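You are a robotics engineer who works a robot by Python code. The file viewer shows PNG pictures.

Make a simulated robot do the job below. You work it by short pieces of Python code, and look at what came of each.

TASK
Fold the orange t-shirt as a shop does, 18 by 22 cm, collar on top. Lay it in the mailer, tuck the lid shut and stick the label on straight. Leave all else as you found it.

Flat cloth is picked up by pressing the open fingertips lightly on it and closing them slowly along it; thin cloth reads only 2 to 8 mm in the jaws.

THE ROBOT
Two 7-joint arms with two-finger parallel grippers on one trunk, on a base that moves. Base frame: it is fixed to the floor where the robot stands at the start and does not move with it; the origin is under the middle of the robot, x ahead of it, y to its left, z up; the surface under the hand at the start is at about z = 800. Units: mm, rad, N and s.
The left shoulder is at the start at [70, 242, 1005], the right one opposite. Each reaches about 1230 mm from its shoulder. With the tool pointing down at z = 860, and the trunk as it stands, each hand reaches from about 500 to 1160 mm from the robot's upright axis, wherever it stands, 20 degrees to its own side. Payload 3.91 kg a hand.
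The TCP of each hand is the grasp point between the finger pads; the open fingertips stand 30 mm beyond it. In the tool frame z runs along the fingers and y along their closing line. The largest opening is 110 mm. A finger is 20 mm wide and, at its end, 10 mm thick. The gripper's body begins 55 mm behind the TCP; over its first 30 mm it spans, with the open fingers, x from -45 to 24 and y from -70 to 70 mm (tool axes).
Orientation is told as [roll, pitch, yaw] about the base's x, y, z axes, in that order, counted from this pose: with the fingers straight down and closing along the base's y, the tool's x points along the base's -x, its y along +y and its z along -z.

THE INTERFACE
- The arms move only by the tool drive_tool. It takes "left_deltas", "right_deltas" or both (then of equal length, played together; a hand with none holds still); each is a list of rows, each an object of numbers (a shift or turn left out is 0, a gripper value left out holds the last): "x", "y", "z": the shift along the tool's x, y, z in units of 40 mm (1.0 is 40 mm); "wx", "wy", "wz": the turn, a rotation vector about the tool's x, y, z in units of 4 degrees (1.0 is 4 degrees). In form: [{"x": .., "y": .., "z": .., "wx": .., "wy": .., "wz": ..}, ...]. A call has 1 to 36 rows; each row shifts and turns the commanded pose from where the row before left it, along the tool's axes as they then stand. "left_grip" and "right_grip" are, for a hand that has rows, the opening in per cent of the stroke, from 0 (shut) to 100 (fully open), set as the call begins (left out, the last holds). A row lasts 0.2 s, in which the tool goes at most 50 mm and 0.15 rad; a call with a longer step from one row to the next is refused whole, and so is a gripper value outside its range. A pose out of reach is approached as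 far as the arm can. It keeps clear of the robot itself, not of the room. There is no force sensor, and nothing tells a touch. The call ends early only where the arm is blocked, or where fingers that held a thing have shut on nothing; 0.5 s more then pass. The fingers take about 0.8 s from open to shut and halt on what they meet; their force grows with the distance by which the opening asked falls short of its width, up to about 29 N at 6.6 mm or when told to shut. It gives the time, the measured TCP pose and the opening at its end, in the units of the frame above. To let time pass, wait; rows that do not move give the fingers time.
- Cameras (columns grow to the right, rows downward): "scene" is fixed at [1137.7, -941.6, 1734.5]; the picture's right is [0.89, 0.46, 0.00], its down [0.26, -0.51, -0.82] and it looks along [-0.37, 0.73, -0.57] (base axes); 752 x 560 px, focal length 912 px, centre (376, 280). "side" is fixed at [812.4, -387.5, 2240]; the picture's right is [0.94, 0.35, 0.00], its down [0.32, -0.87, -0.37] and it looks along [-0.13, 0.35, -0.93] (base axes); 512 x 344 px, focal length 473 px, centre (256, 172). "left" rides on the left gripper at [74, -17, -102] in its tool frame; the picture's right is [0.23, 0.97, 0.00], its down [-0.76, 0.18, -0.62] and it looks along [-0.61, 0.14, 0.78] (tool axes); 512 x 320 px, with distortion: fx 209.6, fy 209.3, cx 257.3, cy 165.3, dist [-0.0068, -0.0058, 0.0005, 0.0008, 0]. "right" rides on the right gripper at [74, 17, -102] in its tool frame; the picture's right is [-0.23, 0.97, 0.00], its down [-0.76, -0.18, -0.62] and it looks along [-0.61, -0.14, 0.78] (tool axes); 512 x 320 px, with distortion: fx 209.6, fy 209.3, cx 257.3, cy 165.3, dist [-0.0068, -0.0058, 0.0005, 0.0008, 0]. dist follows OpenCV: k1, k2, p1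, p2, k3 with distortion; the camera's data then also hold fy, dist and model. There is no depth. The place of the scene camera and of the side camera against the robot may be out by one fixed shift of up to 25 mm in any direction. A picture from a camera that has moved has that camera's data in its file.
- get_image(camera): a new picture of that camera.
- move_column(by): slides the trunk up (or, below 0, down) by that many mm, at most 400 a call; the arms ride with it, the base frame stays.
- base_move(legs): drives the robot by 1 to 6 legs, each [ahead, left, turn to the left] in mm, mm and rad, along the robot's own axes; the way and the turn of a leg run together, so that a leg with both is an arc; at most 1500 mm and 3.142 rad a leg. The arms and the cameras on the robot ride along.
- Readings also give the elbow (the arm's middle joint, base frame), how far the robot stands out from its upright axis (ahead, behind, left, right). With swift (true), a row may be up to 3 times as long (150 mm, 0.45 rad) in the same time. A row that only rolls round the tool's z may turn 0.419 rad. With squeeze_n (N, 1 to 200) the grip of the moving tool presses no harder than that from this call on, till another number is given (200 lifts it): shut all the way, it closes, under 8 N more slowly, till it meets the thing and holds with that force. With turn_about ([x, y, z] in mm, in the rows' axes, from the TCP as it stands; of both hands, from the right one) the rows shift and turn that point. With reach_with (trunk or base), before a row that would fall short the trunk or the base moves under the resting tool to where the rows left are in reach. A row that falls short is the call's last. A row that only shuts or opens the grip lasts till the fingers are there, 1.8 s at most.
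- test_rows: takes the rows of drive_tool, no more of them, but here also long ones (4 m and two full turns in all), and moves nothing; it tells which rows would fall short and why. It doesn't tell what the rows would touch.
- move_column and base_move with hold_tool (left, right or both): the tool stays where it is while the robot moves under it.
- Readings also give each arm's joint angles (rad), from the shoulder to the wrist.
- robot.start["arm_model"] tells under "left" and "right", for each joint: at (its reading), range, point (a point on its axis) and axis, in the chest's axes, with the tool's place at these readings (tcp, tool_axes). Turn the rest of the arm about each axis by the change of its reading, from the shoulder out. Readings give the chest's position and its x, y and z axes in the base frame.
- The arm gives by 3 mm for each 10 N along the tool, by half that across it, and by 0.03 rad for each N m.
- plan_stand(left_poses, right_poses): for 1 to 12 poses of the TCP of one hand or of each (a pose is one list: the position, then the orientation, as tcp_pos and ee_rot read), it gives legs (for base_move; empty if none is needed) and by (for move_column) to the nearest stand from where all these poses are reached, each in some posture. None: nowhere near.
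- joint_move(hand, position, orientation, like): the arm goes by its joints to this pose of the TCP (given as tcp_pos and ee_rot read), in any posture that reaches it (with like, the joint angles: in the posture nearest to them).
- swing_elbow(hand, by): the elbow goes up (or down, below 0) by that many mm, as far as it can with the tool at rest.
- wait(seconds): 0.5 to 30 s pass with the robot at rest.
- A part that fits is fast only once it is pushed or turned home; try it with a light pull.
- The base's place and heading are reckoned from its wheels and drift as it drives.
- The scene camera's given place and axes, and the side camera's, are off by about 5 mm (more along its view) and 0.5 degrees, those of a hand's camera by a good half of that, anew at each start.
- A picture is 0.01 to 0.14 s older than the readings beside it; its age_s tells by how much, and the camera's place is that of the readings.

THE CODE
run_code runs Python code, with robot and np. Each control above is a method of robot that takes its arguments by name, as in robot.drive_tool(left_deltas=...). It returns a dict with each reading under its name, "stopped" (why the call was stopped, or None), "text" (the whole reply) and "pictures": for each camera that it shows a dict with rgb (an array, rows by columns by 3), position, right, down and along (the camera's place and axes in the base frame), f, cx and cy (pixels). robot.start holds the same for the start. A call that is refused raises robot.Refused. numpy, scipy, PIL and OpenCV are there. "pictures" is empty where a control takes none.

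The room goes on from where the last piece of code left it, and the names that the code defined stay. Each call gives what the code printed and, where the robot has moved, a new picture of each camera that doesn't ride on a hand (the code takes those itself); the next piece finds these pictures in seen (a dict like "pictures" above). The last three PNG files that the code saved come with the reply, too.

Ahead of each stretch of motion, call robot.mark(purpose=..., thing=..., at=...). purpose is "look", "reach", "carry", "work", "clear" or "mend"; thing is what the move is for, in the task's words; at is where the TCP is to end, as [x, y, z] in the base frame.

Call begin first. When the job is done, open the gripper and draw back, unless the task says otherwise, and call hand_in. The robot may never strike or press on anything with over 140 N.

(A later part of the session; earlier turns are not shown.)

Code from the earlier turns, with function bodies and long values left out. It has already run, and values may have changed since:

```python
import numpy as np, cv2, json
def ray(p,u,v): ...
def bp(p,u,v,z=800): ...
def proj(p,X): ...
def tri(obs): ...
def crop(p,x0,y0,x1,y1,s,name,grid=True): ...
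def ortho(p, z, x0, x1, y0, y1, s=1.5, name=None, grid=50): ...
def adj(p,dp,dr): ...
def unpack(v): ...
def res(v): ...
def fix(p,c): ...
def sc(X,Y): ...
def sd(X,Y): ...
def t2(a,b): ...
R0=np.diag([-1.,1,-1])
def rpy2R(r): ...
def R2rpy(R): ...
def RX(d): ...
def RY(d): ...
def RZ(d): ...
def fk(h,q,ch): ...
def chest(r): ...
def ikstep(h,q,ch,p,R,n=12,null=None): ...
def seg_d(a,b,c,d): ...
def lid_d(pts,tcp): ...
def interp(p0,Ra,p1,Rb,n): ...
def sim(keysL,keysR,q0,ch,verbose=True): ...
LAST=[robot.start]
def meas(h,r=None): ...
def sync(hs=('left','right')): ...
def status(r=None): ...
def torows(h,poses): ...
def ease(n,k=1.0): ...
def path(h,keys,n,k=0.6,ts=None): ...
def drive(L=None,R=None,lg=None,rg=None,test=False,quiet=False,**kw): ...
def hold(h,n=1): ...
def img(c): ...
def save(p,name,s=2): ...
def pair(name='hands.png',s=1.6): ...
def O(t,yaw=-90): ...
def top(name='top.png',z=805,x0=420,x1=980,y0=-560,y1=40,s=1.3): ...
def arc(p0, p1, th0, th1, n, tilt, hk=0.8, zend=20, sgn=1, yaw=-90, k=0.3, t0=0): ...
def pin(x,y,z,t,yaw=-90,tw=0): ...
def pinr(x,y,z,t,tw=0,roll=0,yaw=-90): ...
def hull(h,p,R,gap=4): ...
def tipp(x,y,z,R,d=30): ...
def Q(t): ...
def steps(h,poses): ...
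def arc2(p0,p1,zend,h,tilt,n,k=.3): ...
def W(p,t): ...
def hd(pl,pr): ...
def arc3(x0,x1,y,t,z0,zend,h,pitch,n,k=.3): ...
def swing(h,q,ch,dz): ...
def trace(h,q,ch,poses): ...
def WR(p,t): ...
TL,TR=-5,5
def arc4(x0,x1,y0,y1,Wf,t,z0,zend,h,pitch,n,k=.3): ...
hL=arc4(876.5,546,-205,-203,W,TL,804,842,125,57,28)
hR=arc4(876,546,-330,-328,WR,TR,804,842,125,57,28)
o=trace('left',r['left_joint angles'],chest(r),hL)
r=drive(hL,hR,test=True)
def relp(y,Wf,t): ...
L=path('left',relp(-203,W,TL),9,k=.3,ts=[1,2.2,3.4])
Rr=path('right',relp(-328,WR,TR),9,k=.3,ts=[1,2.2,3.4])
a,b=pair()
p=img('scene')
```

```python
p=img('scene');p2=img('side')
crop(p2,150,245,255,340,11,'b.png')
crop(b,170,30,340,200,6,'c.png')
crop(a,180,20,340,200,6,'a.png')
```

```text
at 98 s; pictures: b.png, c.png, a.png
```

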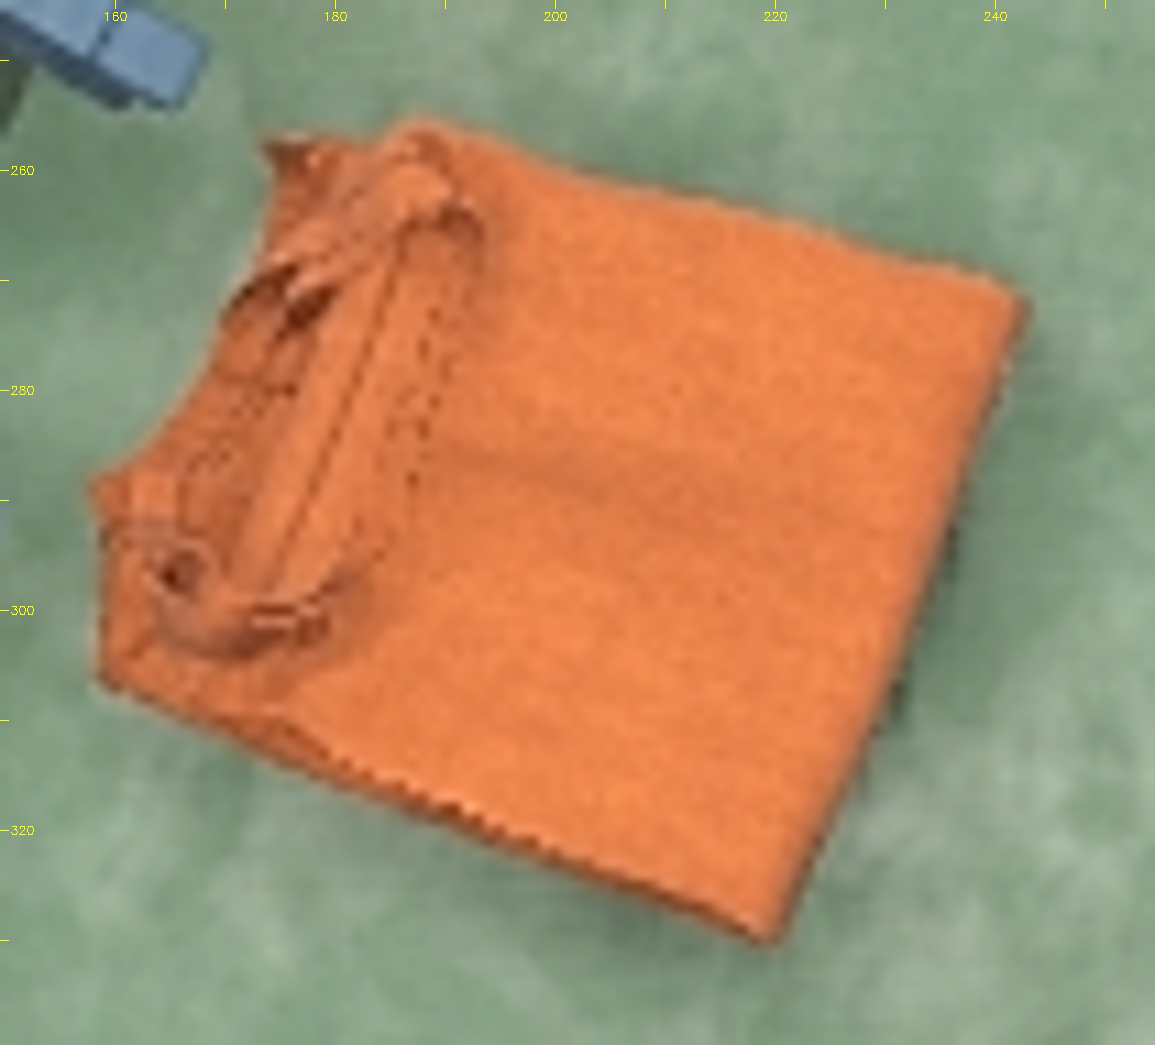

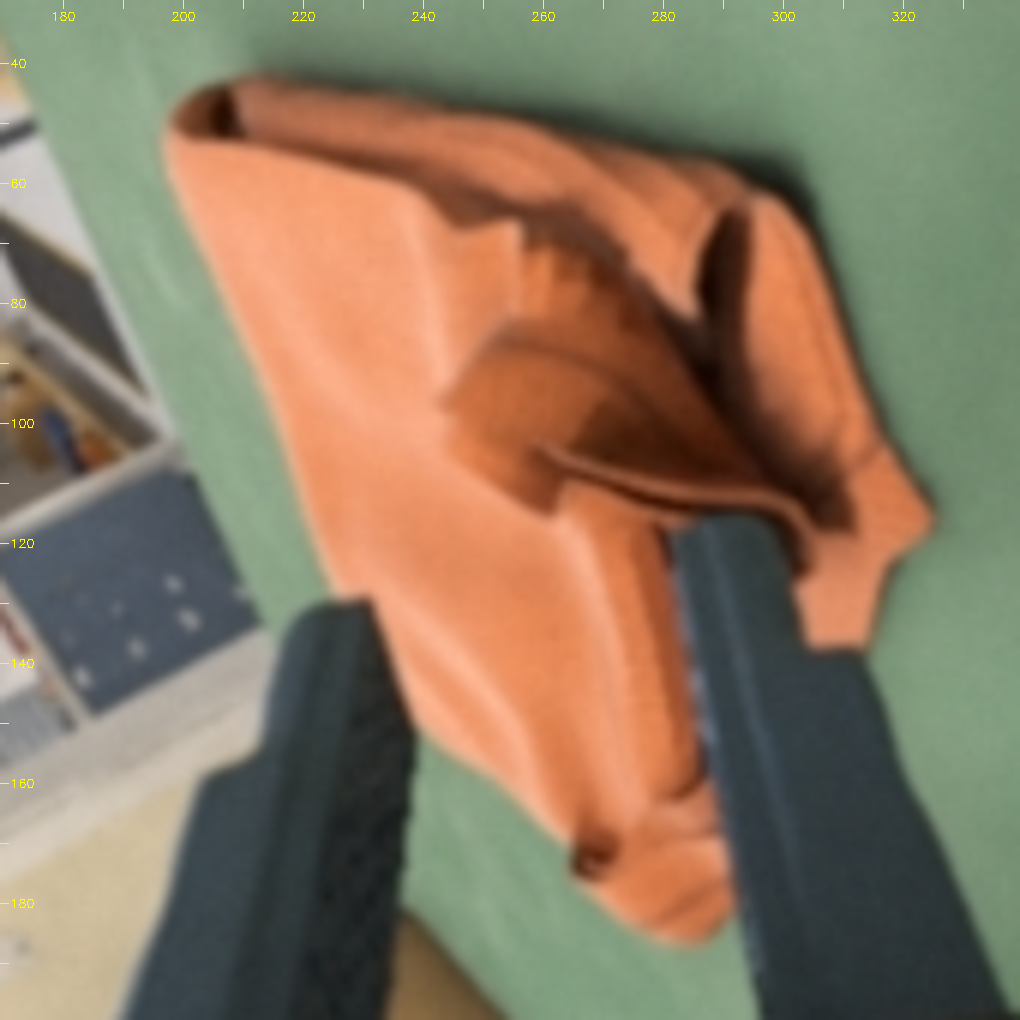

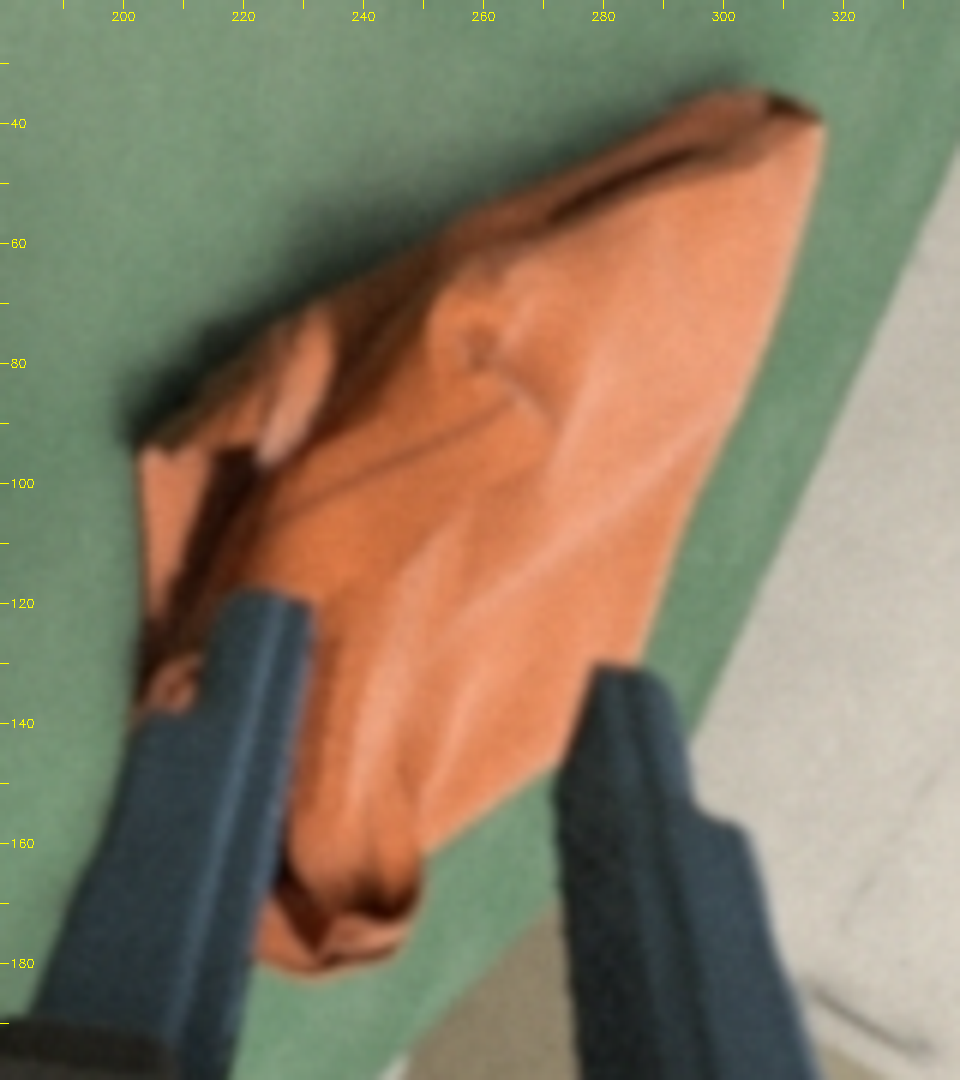

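```python
def lead(x,y,z,p,g=44):
    R=WR(p,0);c=np.array([np.cos(np.radians(p)),0,np.sin(np.radians(p))])
    return tipp(*(np.array([x,y,z])+c*(g/2+5)),R)
keys=[lead(520,-295,872,38),lead(583,-259,852,16),lead(586,-259,823,14),lead(540,-259,822,14),lead(492,-259,820,14),lead(474,-259,850,14),lead(520,-259,880,8)]
Rr=path('right',keys,26,k=.2,ts=[4,8,10.5,14,17.5,20,22.5])
L=path('left',[([470,-110,960],W(35,-15)),([490,-60,1130],W(0,-35))],26,k=.7)
print(steps('left',L),steps('right',Rr),min(hd(x,y) for x,y in zip(L,Rr)))
r=LAST[0];o=trace('left',r['left_joint angles'],chest(r),L);print(min(x[3] for x in o),o[-1][0].round(2),o[-1][2].round())
r=drive(L,Rr,test=True)
if 'every row' in r['text']:
    robot.mark(purpose='work',thing='orange t-shirt',at=keys[4][0].tolist())
    drive(L,Rr,lg=30,rg=44);top();a,b=pair()
    p=img('scene');crop(p,110,385,370,560,5,'a.png')
```

```text
0.39 0.59 44.16451999094872
193.86122130708202 [ 1.83  1.31 -1.85  2.43  1.91 -0.97 -0.56] [ 237.  480. 1318.]
left hand would fall short: row 2, 3, 4, 5, 6, 7, 8, 9, 10, 11, 12, 13, 14, 15, 16, 17, 18, 19, 20, 21, 22, 23, 24, 25, 26 (row 2: joint 4 at its end (1 is at the shoulder); short by 7.0 mm and 0.017 rad; another posture of the arm reaches the last pose; with reach_with the robot looks for a place from which the rows are in reach)
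at 98 s; pictures: scene, side
```

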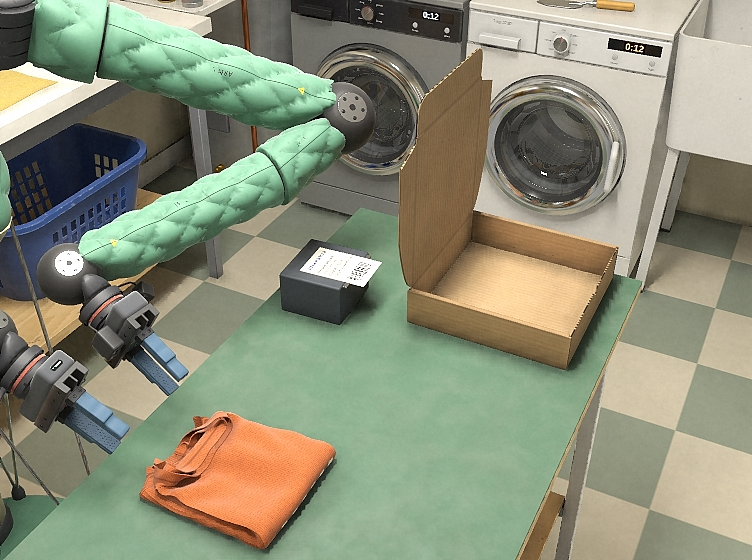

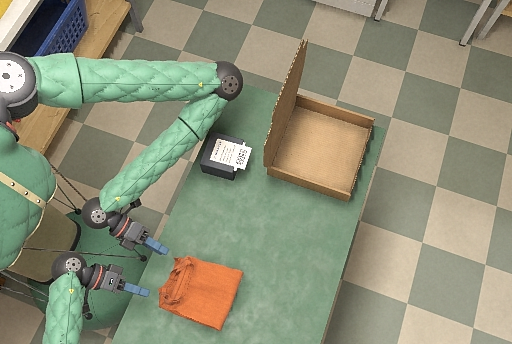

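```python
L=path('left',[([500,-140,915],W(32,-12)),([530,-70,1010],W(6,-26)),([530,-55,1120],W(0,-35))],26,k=0,ts=[4,10,18])
L=path('left',[([500,-140,915],W(32,-12)),([530,-70,1010],W(6,-26)),([530,-55,1120],W(0,-35))],18,k=0.3,ts=[4,10,18]);L+=[L[-1]]*8
print(steps('left',L),steps('right',Rr),min(hd(x,y) for x,y in zip(L,Rr)))
r=LAST[0];o=trace('left',r['left_joint angles'],chest(r),L);print(min(x[3] for x in o),o[-1][0].round(2),o[-1][2].round())
r=drive(L,Rr,test=True)
if 'every row' in r['text']:
    robot.mark(purpose='work',thing='orange t-shirt',at=keys[4][0].tolist())
    drive(L,Rr,lg=30,rg=44);top();a,b=pair()
    p=img('scene');crop(p,110,385,370,560,5,'a.png')
```

```text
0.77 0.59 53.06250306891864
176.378497633891 [ 1.78  1.27 -1.83  2.34  1.92 -0.97 -0.62] [ 258.  472. 1316.]
left hand would fall short: row 2, 3, 4, 5, 6, 7, 8, 9, 10, 11, 12, 13, 14, 15, 16, 17, 18 (row 2: joint 4 at its end (1 is at the shoulder); short by 20.0 mm and 0.105 rad; another posture of the arm reaches the last pose; with reach_with the robot looks for a place from which the rows are in reach)
at 98 s; pictures: scene, side
```

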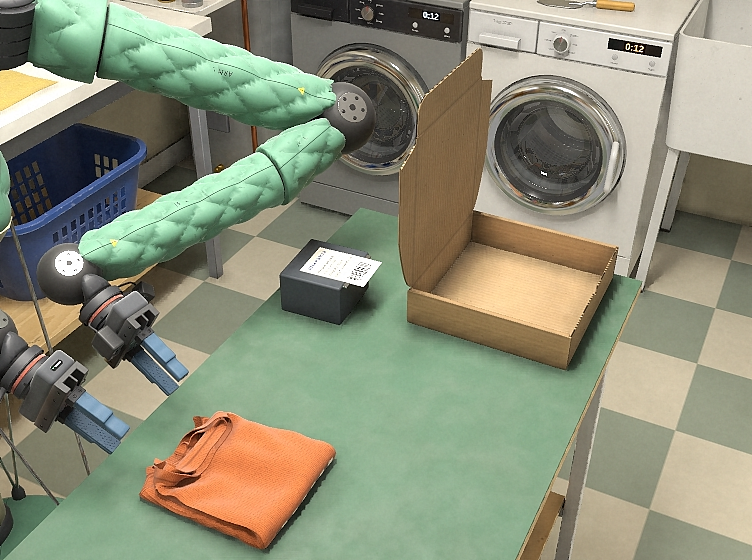

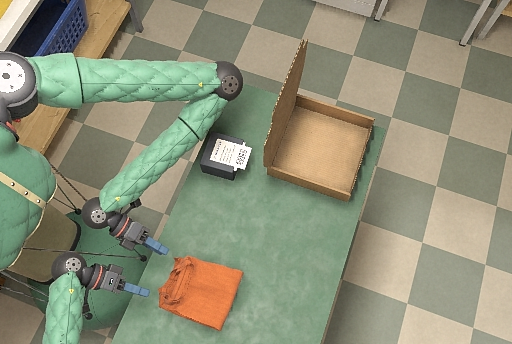

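```python
L=path('left',[([530,-145,895],W(38,-8)),([555,-75,1000],W(10,-22)),([540,-55,1120],W(0,-35))],18,k=0.3,ts=[4,11,18]);L+=[L[-1]]*8
print(steps('left',L),steps('right',Rr),min(hd(x,y) for x,y in zip(L,Rr)),min(hull('left',*q,32)[:,2].min() for q in L))
r=LAST[0];o=trace('left',r['left_joint angles'],chest(r),L);print(min(x[3] for x in o),o[-1][0].round(2),o[-1][2].round(),max(x[0][3] for x in o))
r=drive(L,Rr,test=True)
if 'every row' in r['text']:
    robot.mark(purpose='work',thing='orange t-shirt',at=keys[4][0].tolist())
    drive(L,Rr,lg=30,rg=44);top();a,b=pair()
    p=img('scene');crop(p,110,385,370,560,5,'a.png')
```

```text
0.6 0.59 52.12993589052443 849.0372400139162
164.82836579666943 [ 1.77  1.26 -1.81  2.32  1.93 -0.97 -0.63] [ 264.  470. 1315.] 2.4957144178359854
every row is in reach
t 104.6 stopped None base [-7.5, -275.7, -0.003] chest [2.9, -272.8, 1283.7]
  left [ 540.2  -57.6 1119.5] [-0.002, -0.606, -1.567] gap 31.7 | off cmd [ 0.2 -2.6 -0.5] [0.3 0.1 0.2] | elbow [263.0, 470.0, 1314.0] [1.759, 1.26, -1.787, 2.344, 1.906, -0.979, -0.597]
  right [ 542.9 -258.8  913.1] [-0.138, 0.004, 1.569] gap 43.7 | off cmd [ 0.3  0.2 -0.4] [-0.2  0.1 -0.1] | elbow [512.0, -761.0, 1104.0] [1.189, 0.531, -1.571, 2.187, 1.044, -1.614, 0.072]
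at 105 s; pictures: scene, side, top.png, hands.png, a.png
```

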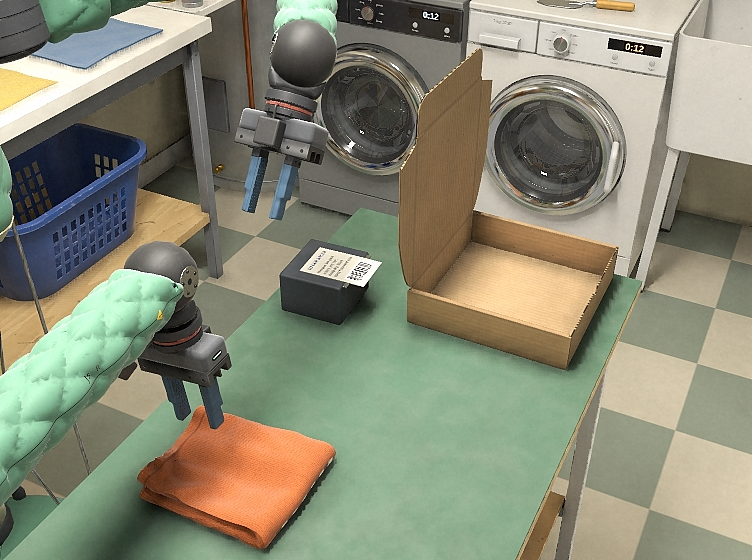

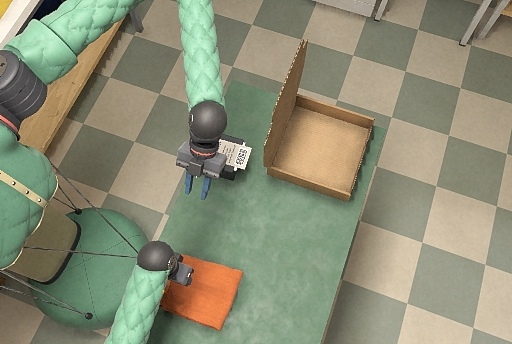

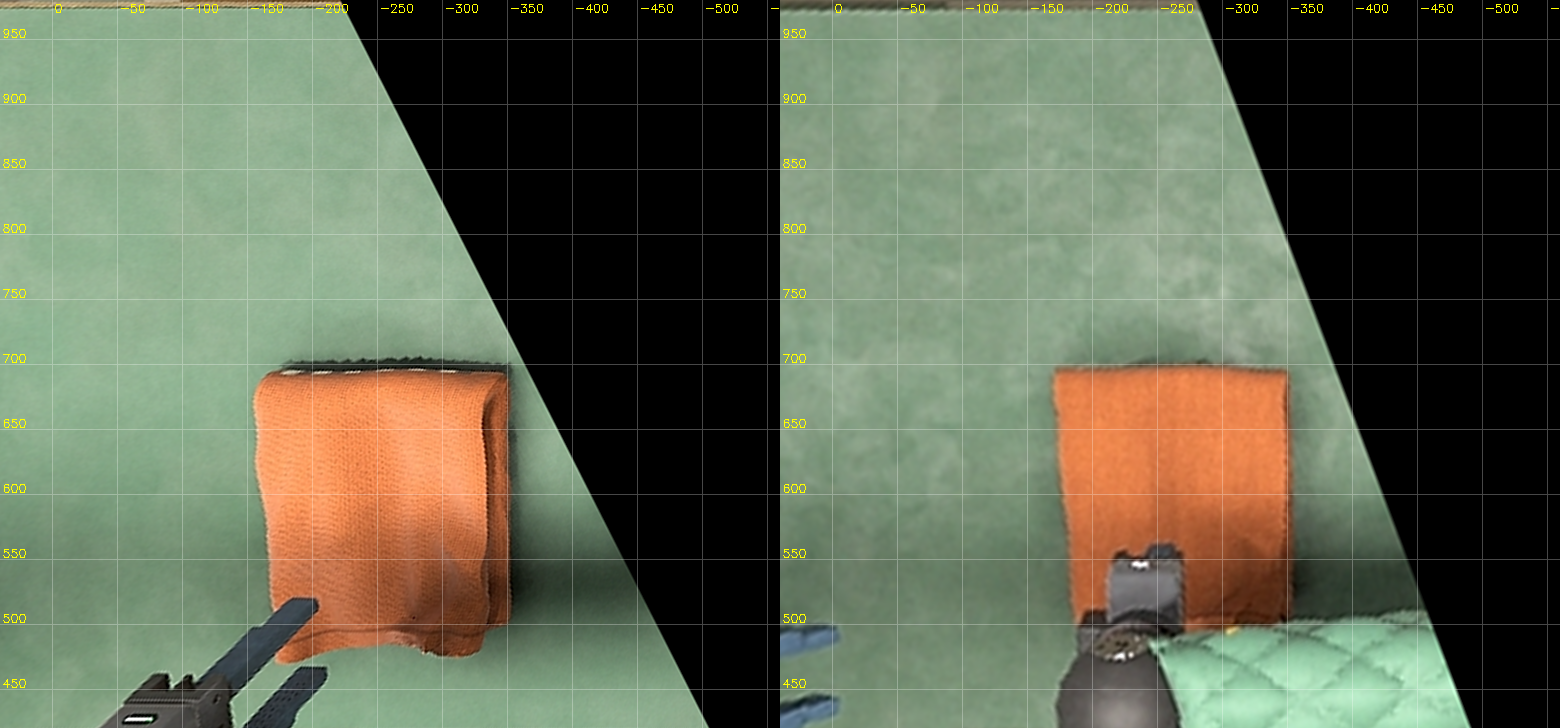

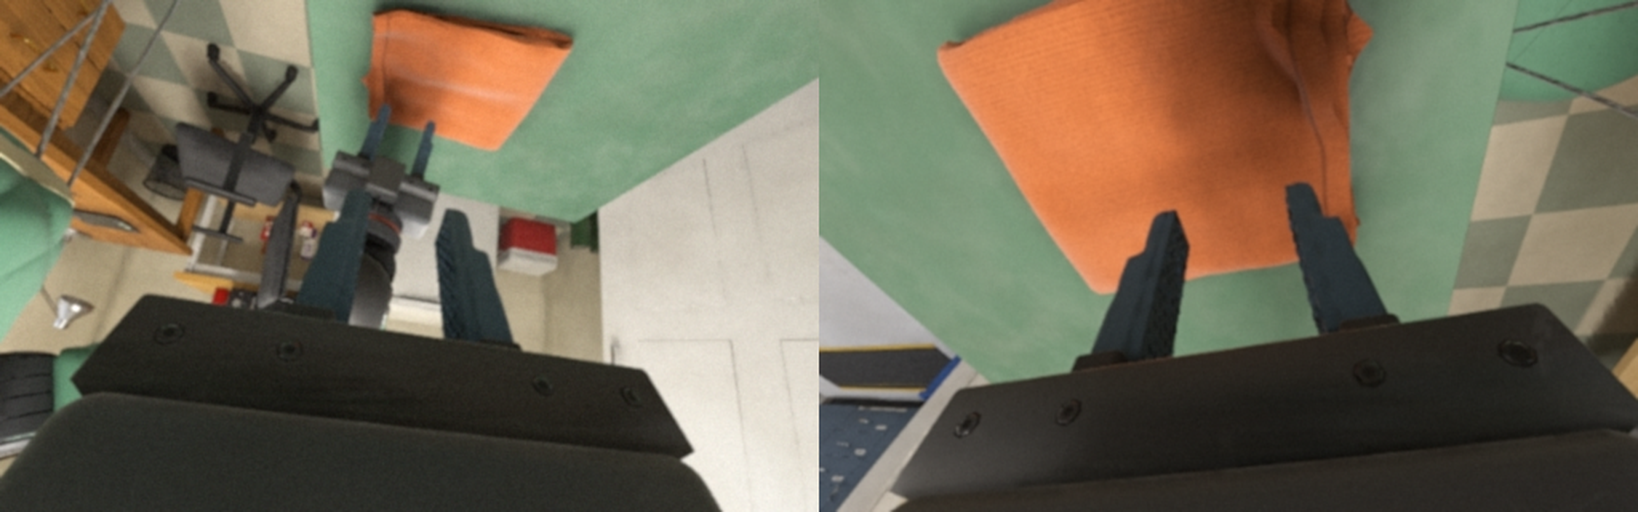

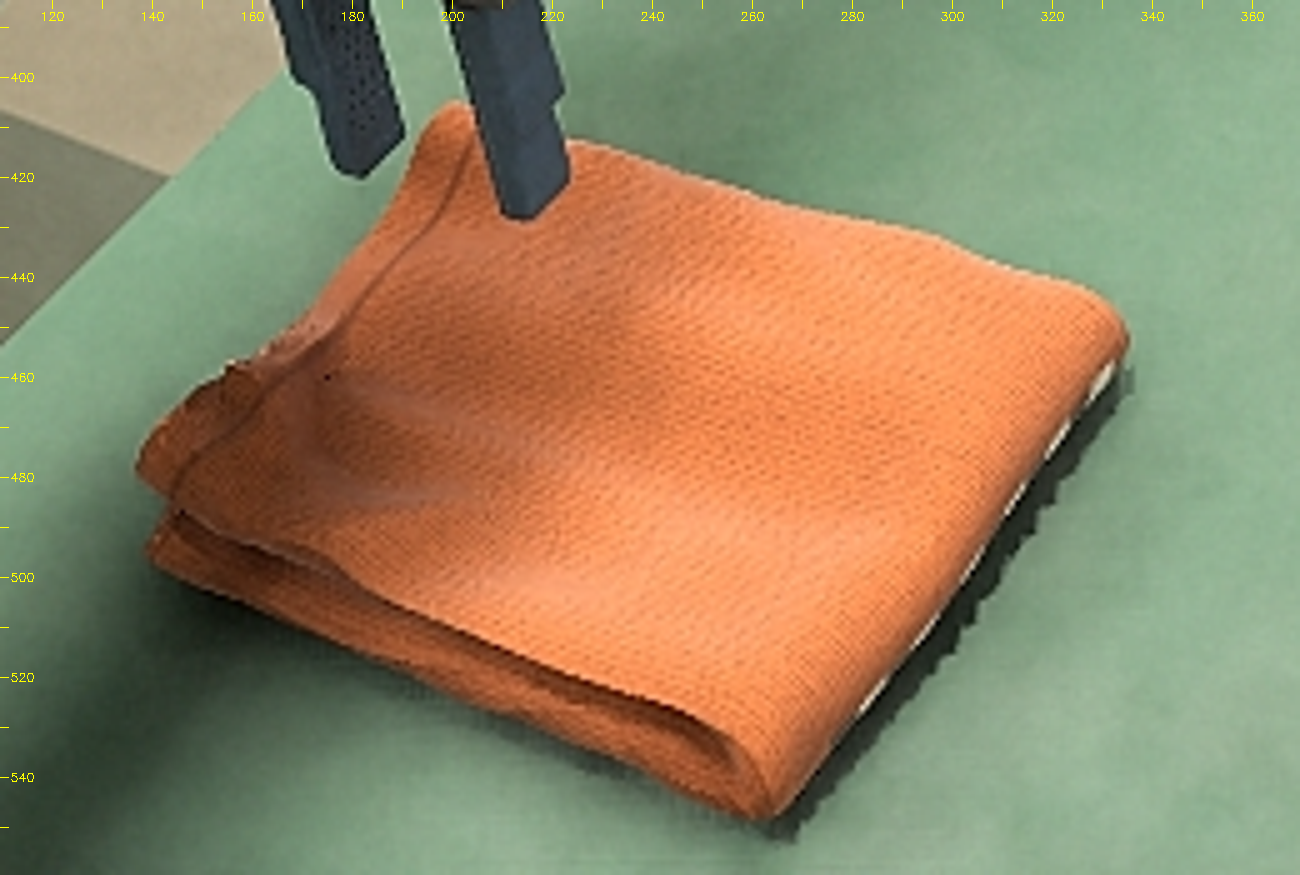

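```python
def edgegrip(Ax,y,Az,g,al):
    c=np.array([np.cos(np.radians(al)),0,-np.sin(np.radians(al))])
    return tipp(*(np.array([Ax,y,Az])+c*g/2),WR(-al,0))
robot.mark(purpose='reach',thing='orange t-shirt',at=edgegrip(665,-259,809,44,8)[0].tolist())
Rr=path('right',[edgegrip(665,-259,862,44,8)],7,k=.7);print(steps('right',Rr))
drive(None,Rr);a,b=pair()
ortho(b,815,560,760,-380,-130,3,'b.png',grid=20)
```

```text
0.58
t 106.5 stopped None base [-7.6, -275.7, -0.003] chest [3.9, -272.6, 1284.4]
  left [ 540.2  -57.8 1119.4] [-0.002, -0.606, -1.567] gap 31.7 | off cmd [ 0.2 -2.8 -0.6] [0.3 0.1 0.2] | elbow [262.0, 470.0, 1315.0] [1.759, 1.26, -1.787, 2.347, 1.904, -0.979, -0.595]
  right [ 691.1 -259.   888.4] [0.145, 0.0, 1.573] gap 43.7 | off cmd [ 0.1  0.  -0.2] [-0.   0.3  0.1] | elbow [530.0, -728.0, 1109.0] [1.206, 0.463, -1.491, 1.749, 1.365, -1.581, -0.298]
at 106 s; pictures: scene, side, hands.png, b.png
```

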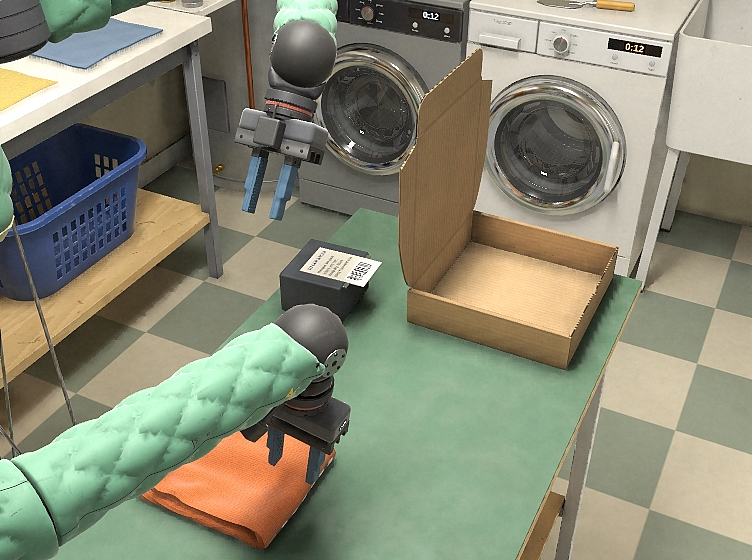

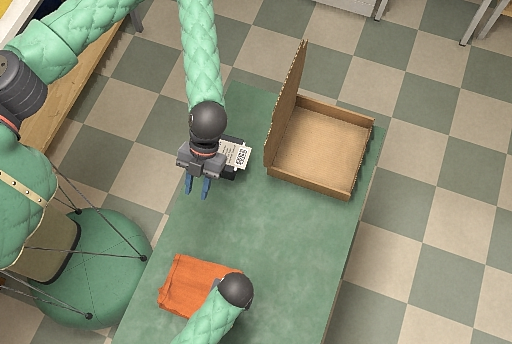

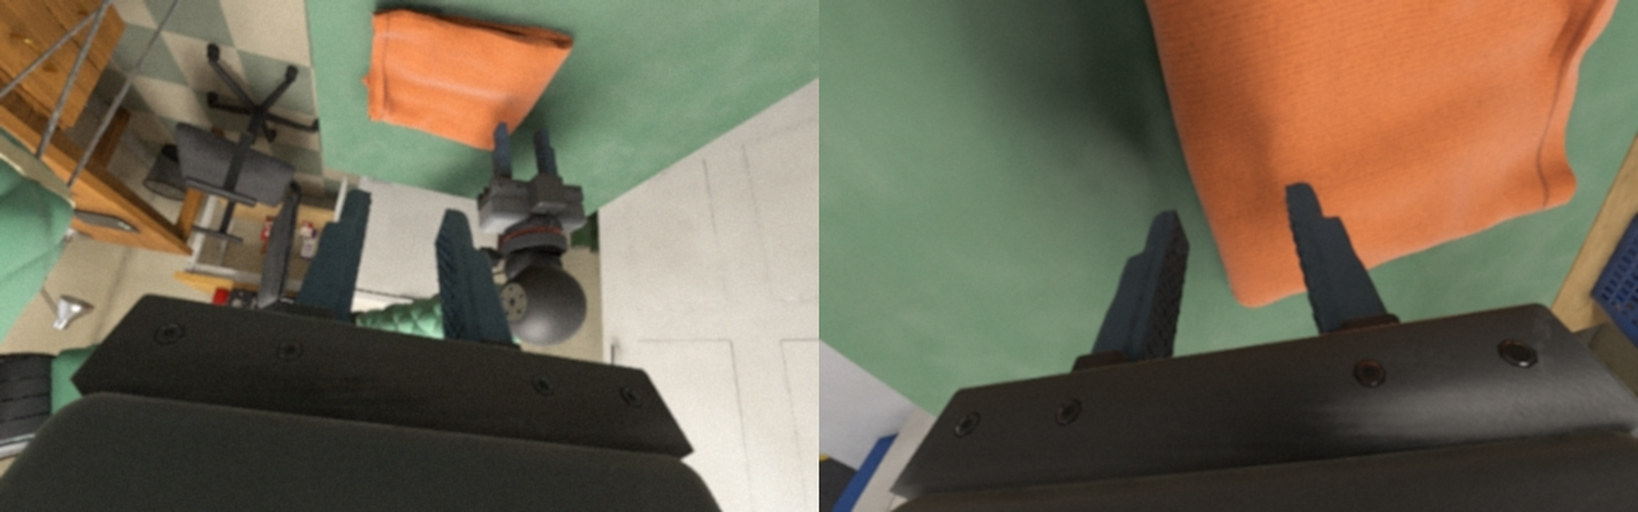

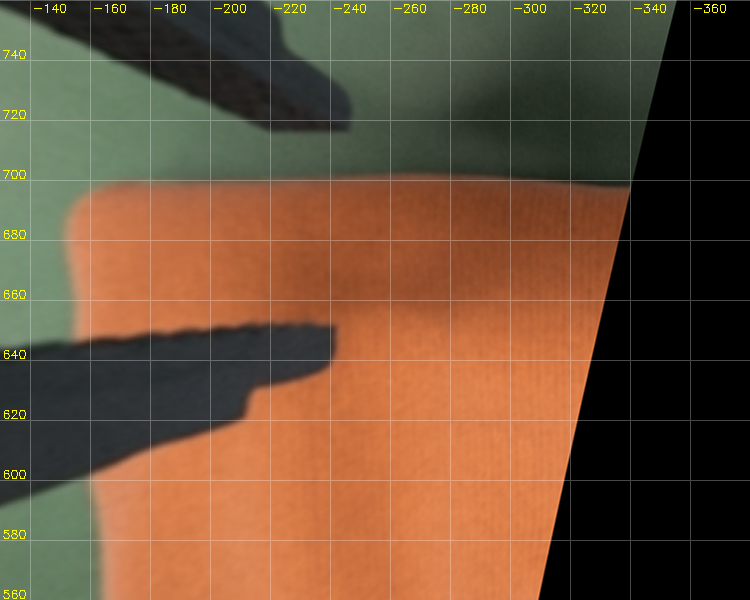

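```python
drive(None,path('right',[edgegrip(666,-258,809,43.7,7.5)],6,k=1))
b=img('right');save(b,'a.png',2)
robot.mark(purpose='reach',thing='orange t-shirt',at=edgegrip(666,-258,809,14,17)[0].tolist())
gs=np.linspace(43.7,14,11)[1:]
Rr=[edgegrip(666,-258,809,g,np.degrees(np.arcsin(7/(g+10)))) for g in gs]
drive(None,Rr,rg=0,squeeze_n=7)
drive(None,hold('right',1),rg=0,squeeze_n=200)
a,b=pair()
p=img('scene');crop(p,110,385,370,560,5,'b.png')
```

```text
t 107.9 stopped None base [-7.5, -275.7, -0.003] chest [3.7, -272.6, 1284.4]
  left [ 540.2  -57.7 1119.5] [-0.002, -0.606, -1.567] gap 31.7 | off cmd [ 0.2 -2.7 -0.5] [0.3 0.1 0.2] | elbow [263.0, 470.0, 1315.0] [1.759, 1.26, -1.787, 2.346, 1.904, -0.979, -0.595]
  right [ 691.3 -258.2  835.1] [0.138, -0.002, 1.571] gap 43.7 | off cmd [-0.3 -0.2 -0.8] [0.1 0.4 0. ] | elbow [522.0, -723.0, 1083.0] [1.154, 0.452, -1.517, 1.705, 1.306, -1.529, -0.325]
t 110.4 stopped None base [-7.5, -275.7, -0.003] chest [3.5, -272.6, 1283.4]
  left [ 540.2  -57.8 1119.4] [-0.002, -0.606, -1.567] gap 31.7 | off cmd [ 0.2 -2.8 -0.6] [0.3 0.1 0.2] | elbow [263.0, 470.0, 1314.0] [1.759, 1.26, -1.785, 2.346, 1.906, -0.979, -0.595]
  right [ 681.7 -257.4  834.9] [0.297, 0.003, 1.572] gap 14.8 | off cmd [ 0.3  0.6 -0.8] [-0.2  0.1  0.1] | elbow [525.0, -713.0, 1079.0] [1.15, 0.433, -1.506, 1.648, 1.45, -1.59, -0.365]
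t 110.9 stopped None base [-7.5, -275.7, -0.003] chest [3.3, -272.5, 1283.4]
  left [ 540.2  -57.7 1119.4] [-0.002, -0.606, -1.567] gap 31.7 | off cmd [ 0.2 -2.7 -0.6] [0.3 0.1 0.2] | elbow [263.0, 470.0, 1314.0] [1.759, 1.26, -1.787, 2.346, 1.906, -0.979, -0.595]
  right [ 681.8 -258.3  835.8] [0.297, 0.0, 1.574] gap 7.8 | off cmd [ 0.4 -0.3  0.1] [-0.   0.1  0.2] | elbow [524.0, -714.0, 1078.9] [1.15, 0.435, -1.504, 1.651, 1.452, -1.588, -0.367]
at 111 s; pictures: scene, side, a.png, hands.png, b.png
```

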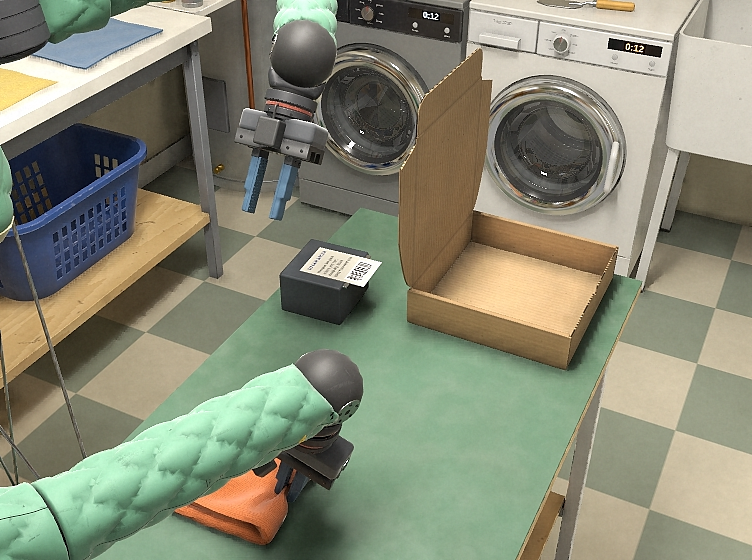

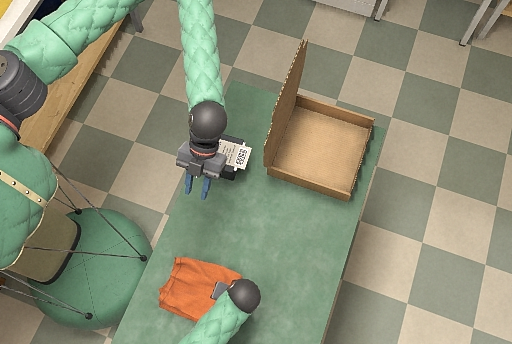

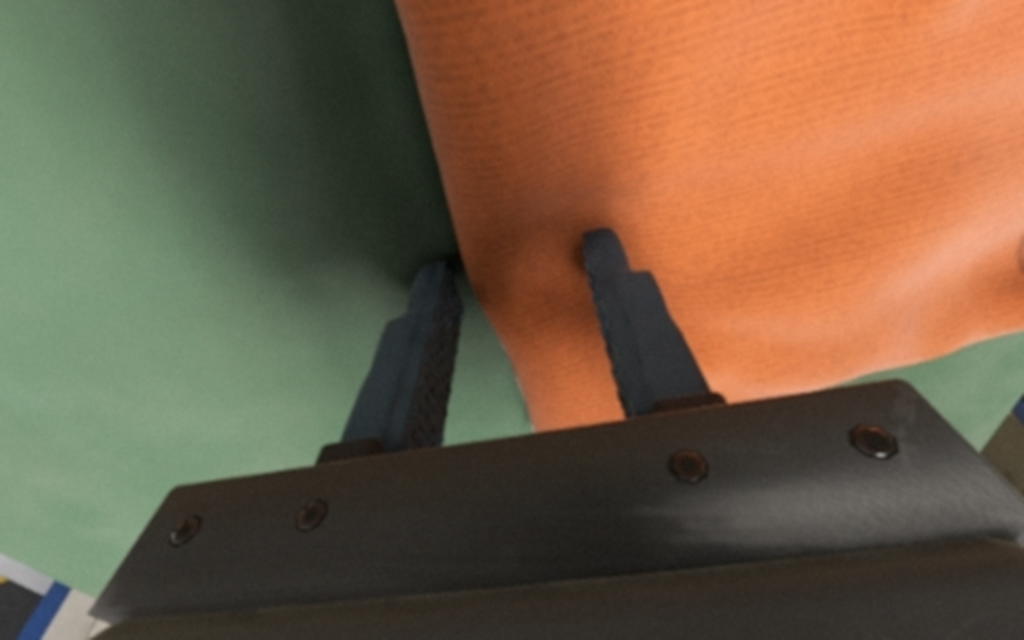

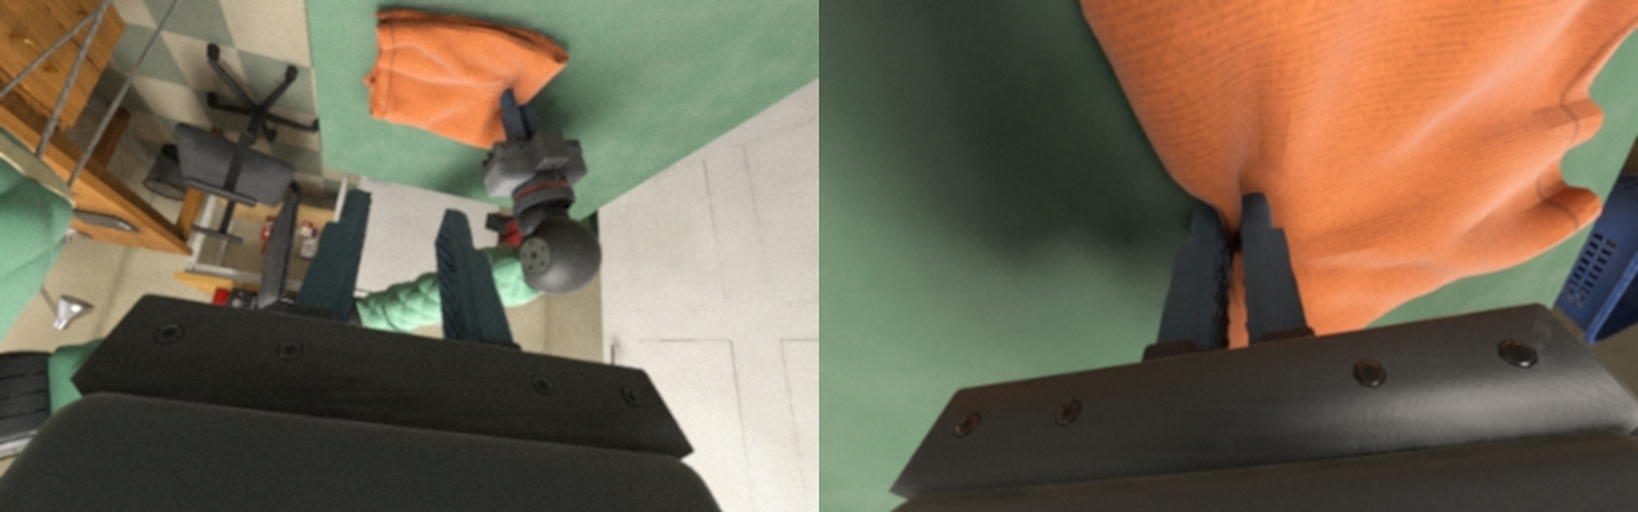

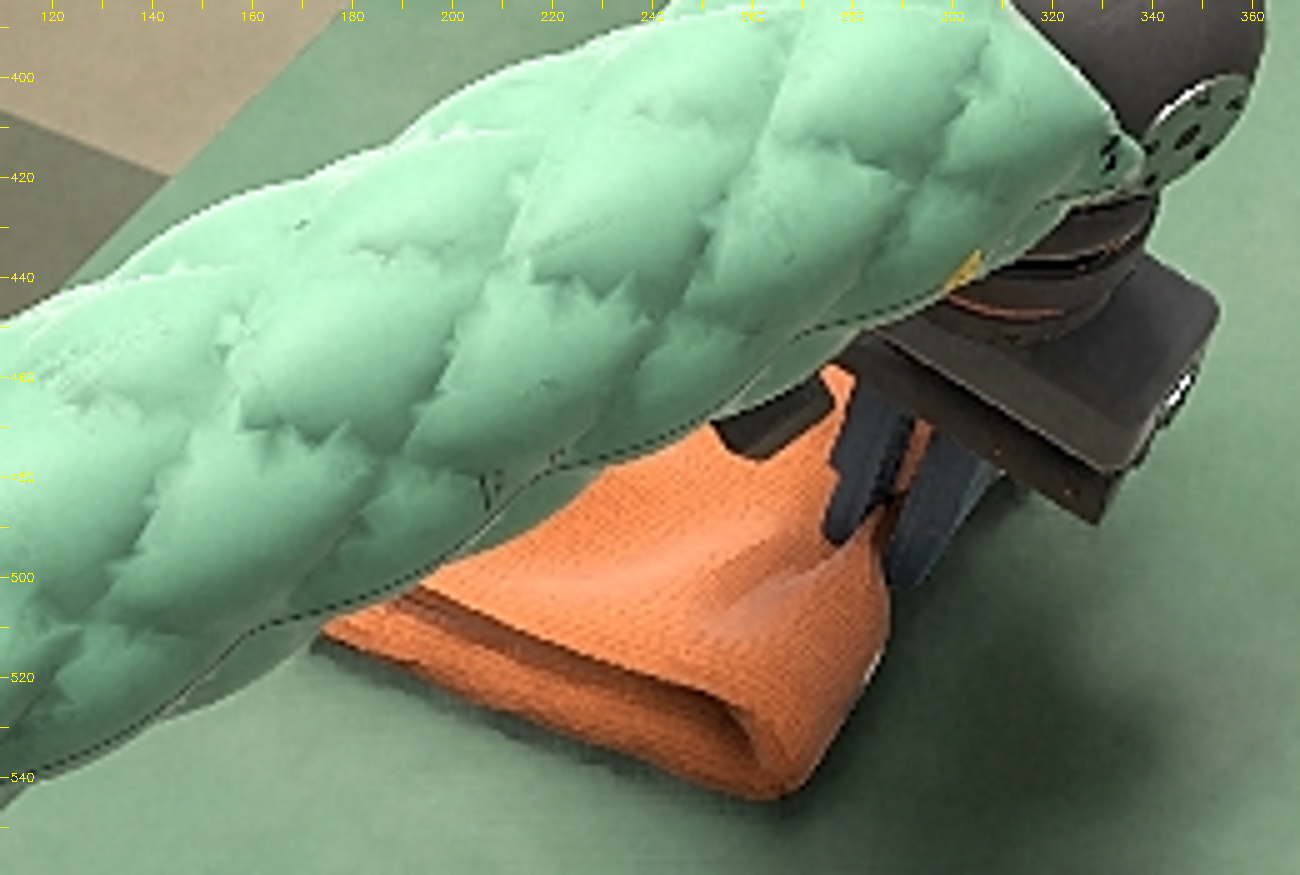

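```python
robot.mark(purpose='carry',thing='orange t-shirt',at=[790,-258,1150])
Rr=path('right',[tipp(668,-258,850,WR(-32,0)),tipp(662,-258,935,WR(-30,0))],9,k=.4)
print(steps('right',Rr));drive(None,Rr);a,b=pair()
p=img('scene');crop(p,110,330,400,560,4,'b.png')
```

```text
0.47
t 113.3 stopped None base [-7.5, -275.7, -0.003] chest [3.8, -272.3, 1283.7]
  left [ 540.   -57.6 1119.2] [-0.002, -0.606, -1.567] gap 31.7 | off cmd [ 0.  -2.6 -0.8] [0.3 0.1 0.2] | elbow [262.0, 470.0, 1314.0] [1.759, 1.26, -1.787, 2.347, 1.904, -0.979, -0.595]
  right [ 677.1 -257.6  959.5] [0.527, 0.003, 1.573] gap 7.6 | off cmd [ 0.1  0.4 -1.5] [-0.2  0.2  0.1] | elbow [548.0, -712.0, 1144.0] [1.283, 0.431, -1.473, 1.644, 1.796, -1.747, -0.33]
at 114 s; pictures: scene, side, hands.png, b.png
```

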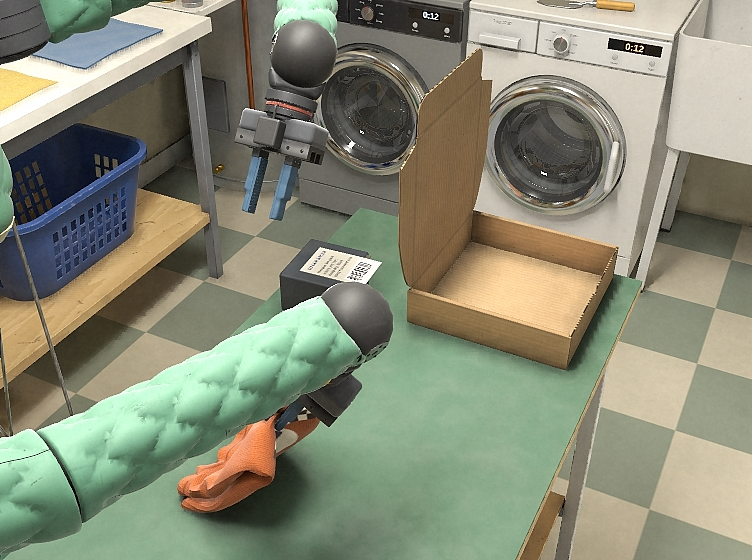

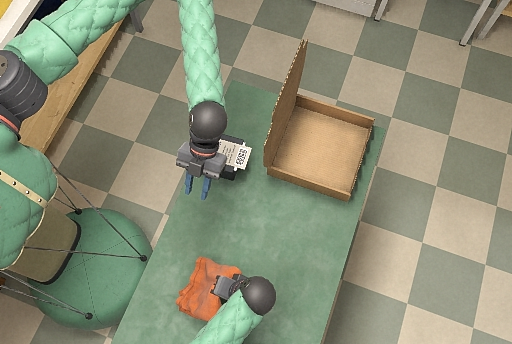

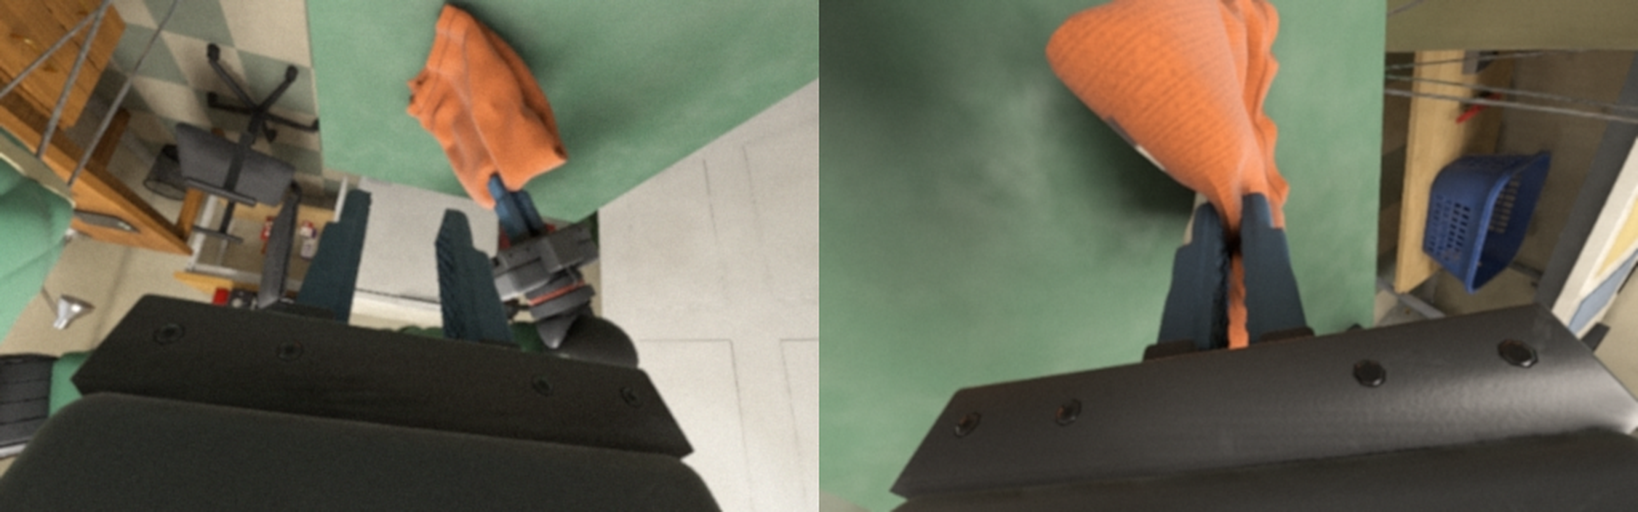

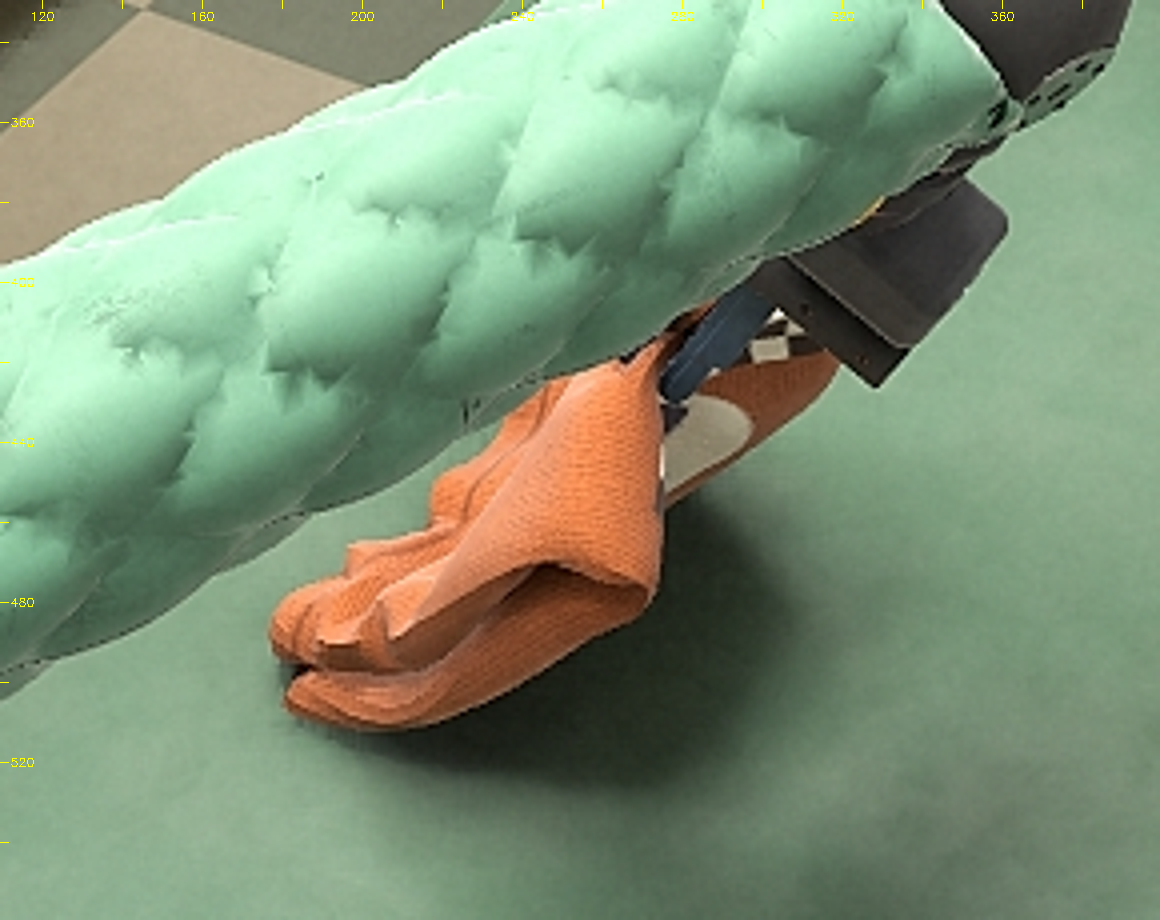

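```python
def V(t): return RX(t)@RZ(180)@R0
Rr=path('right',[tipp(668,-258,1030,RZ(8)@WR(-10,0)),tipp(730,-258,1090,RZ(48)@WR(-2,0)),tipp(800,-258,1110,V(0))],20,k=.6)
print(steps('right',Rr))
r=drive(None,Rr,test=True)
if 'every row' in r['text']:
    drive(None,Rr);a,b=pair()
    p=img('scene');crop(p,250,200,560,560,3,'b.png')
```

```text
0.79
every row is in reach
t 118.8 stopped None base [-7.5, -275.7, -0.003] chest [4.5, -272.4, 1285.0]
  left [ 540.3  -57.7 1119.4] [-0.002, -0.606, -1.567] gap 31.7 | off cmd [ 0.3 -2.7 -0.6] [0.3 0.1 0.2] | elbow [262.0, 470.0, 1315.0] [1.758, 1.26, -1.787, 2.347, 1.902, -0.977, -0.595]
  right [ 799.7 -257.8 1139.2] [0.005, 0.002, 3.14] gap 6.7 | off cmd [-0.3  0.2 -0.8] [-0.3 -0.1 -0.1] | elbow [570.0, -706.0, 1266.0] [1.52, 0.417, -1.405, 1.62, 1.52, -1.716, -1.948]
at 119 s; pictures: scene, side, hands.png, b.png
```

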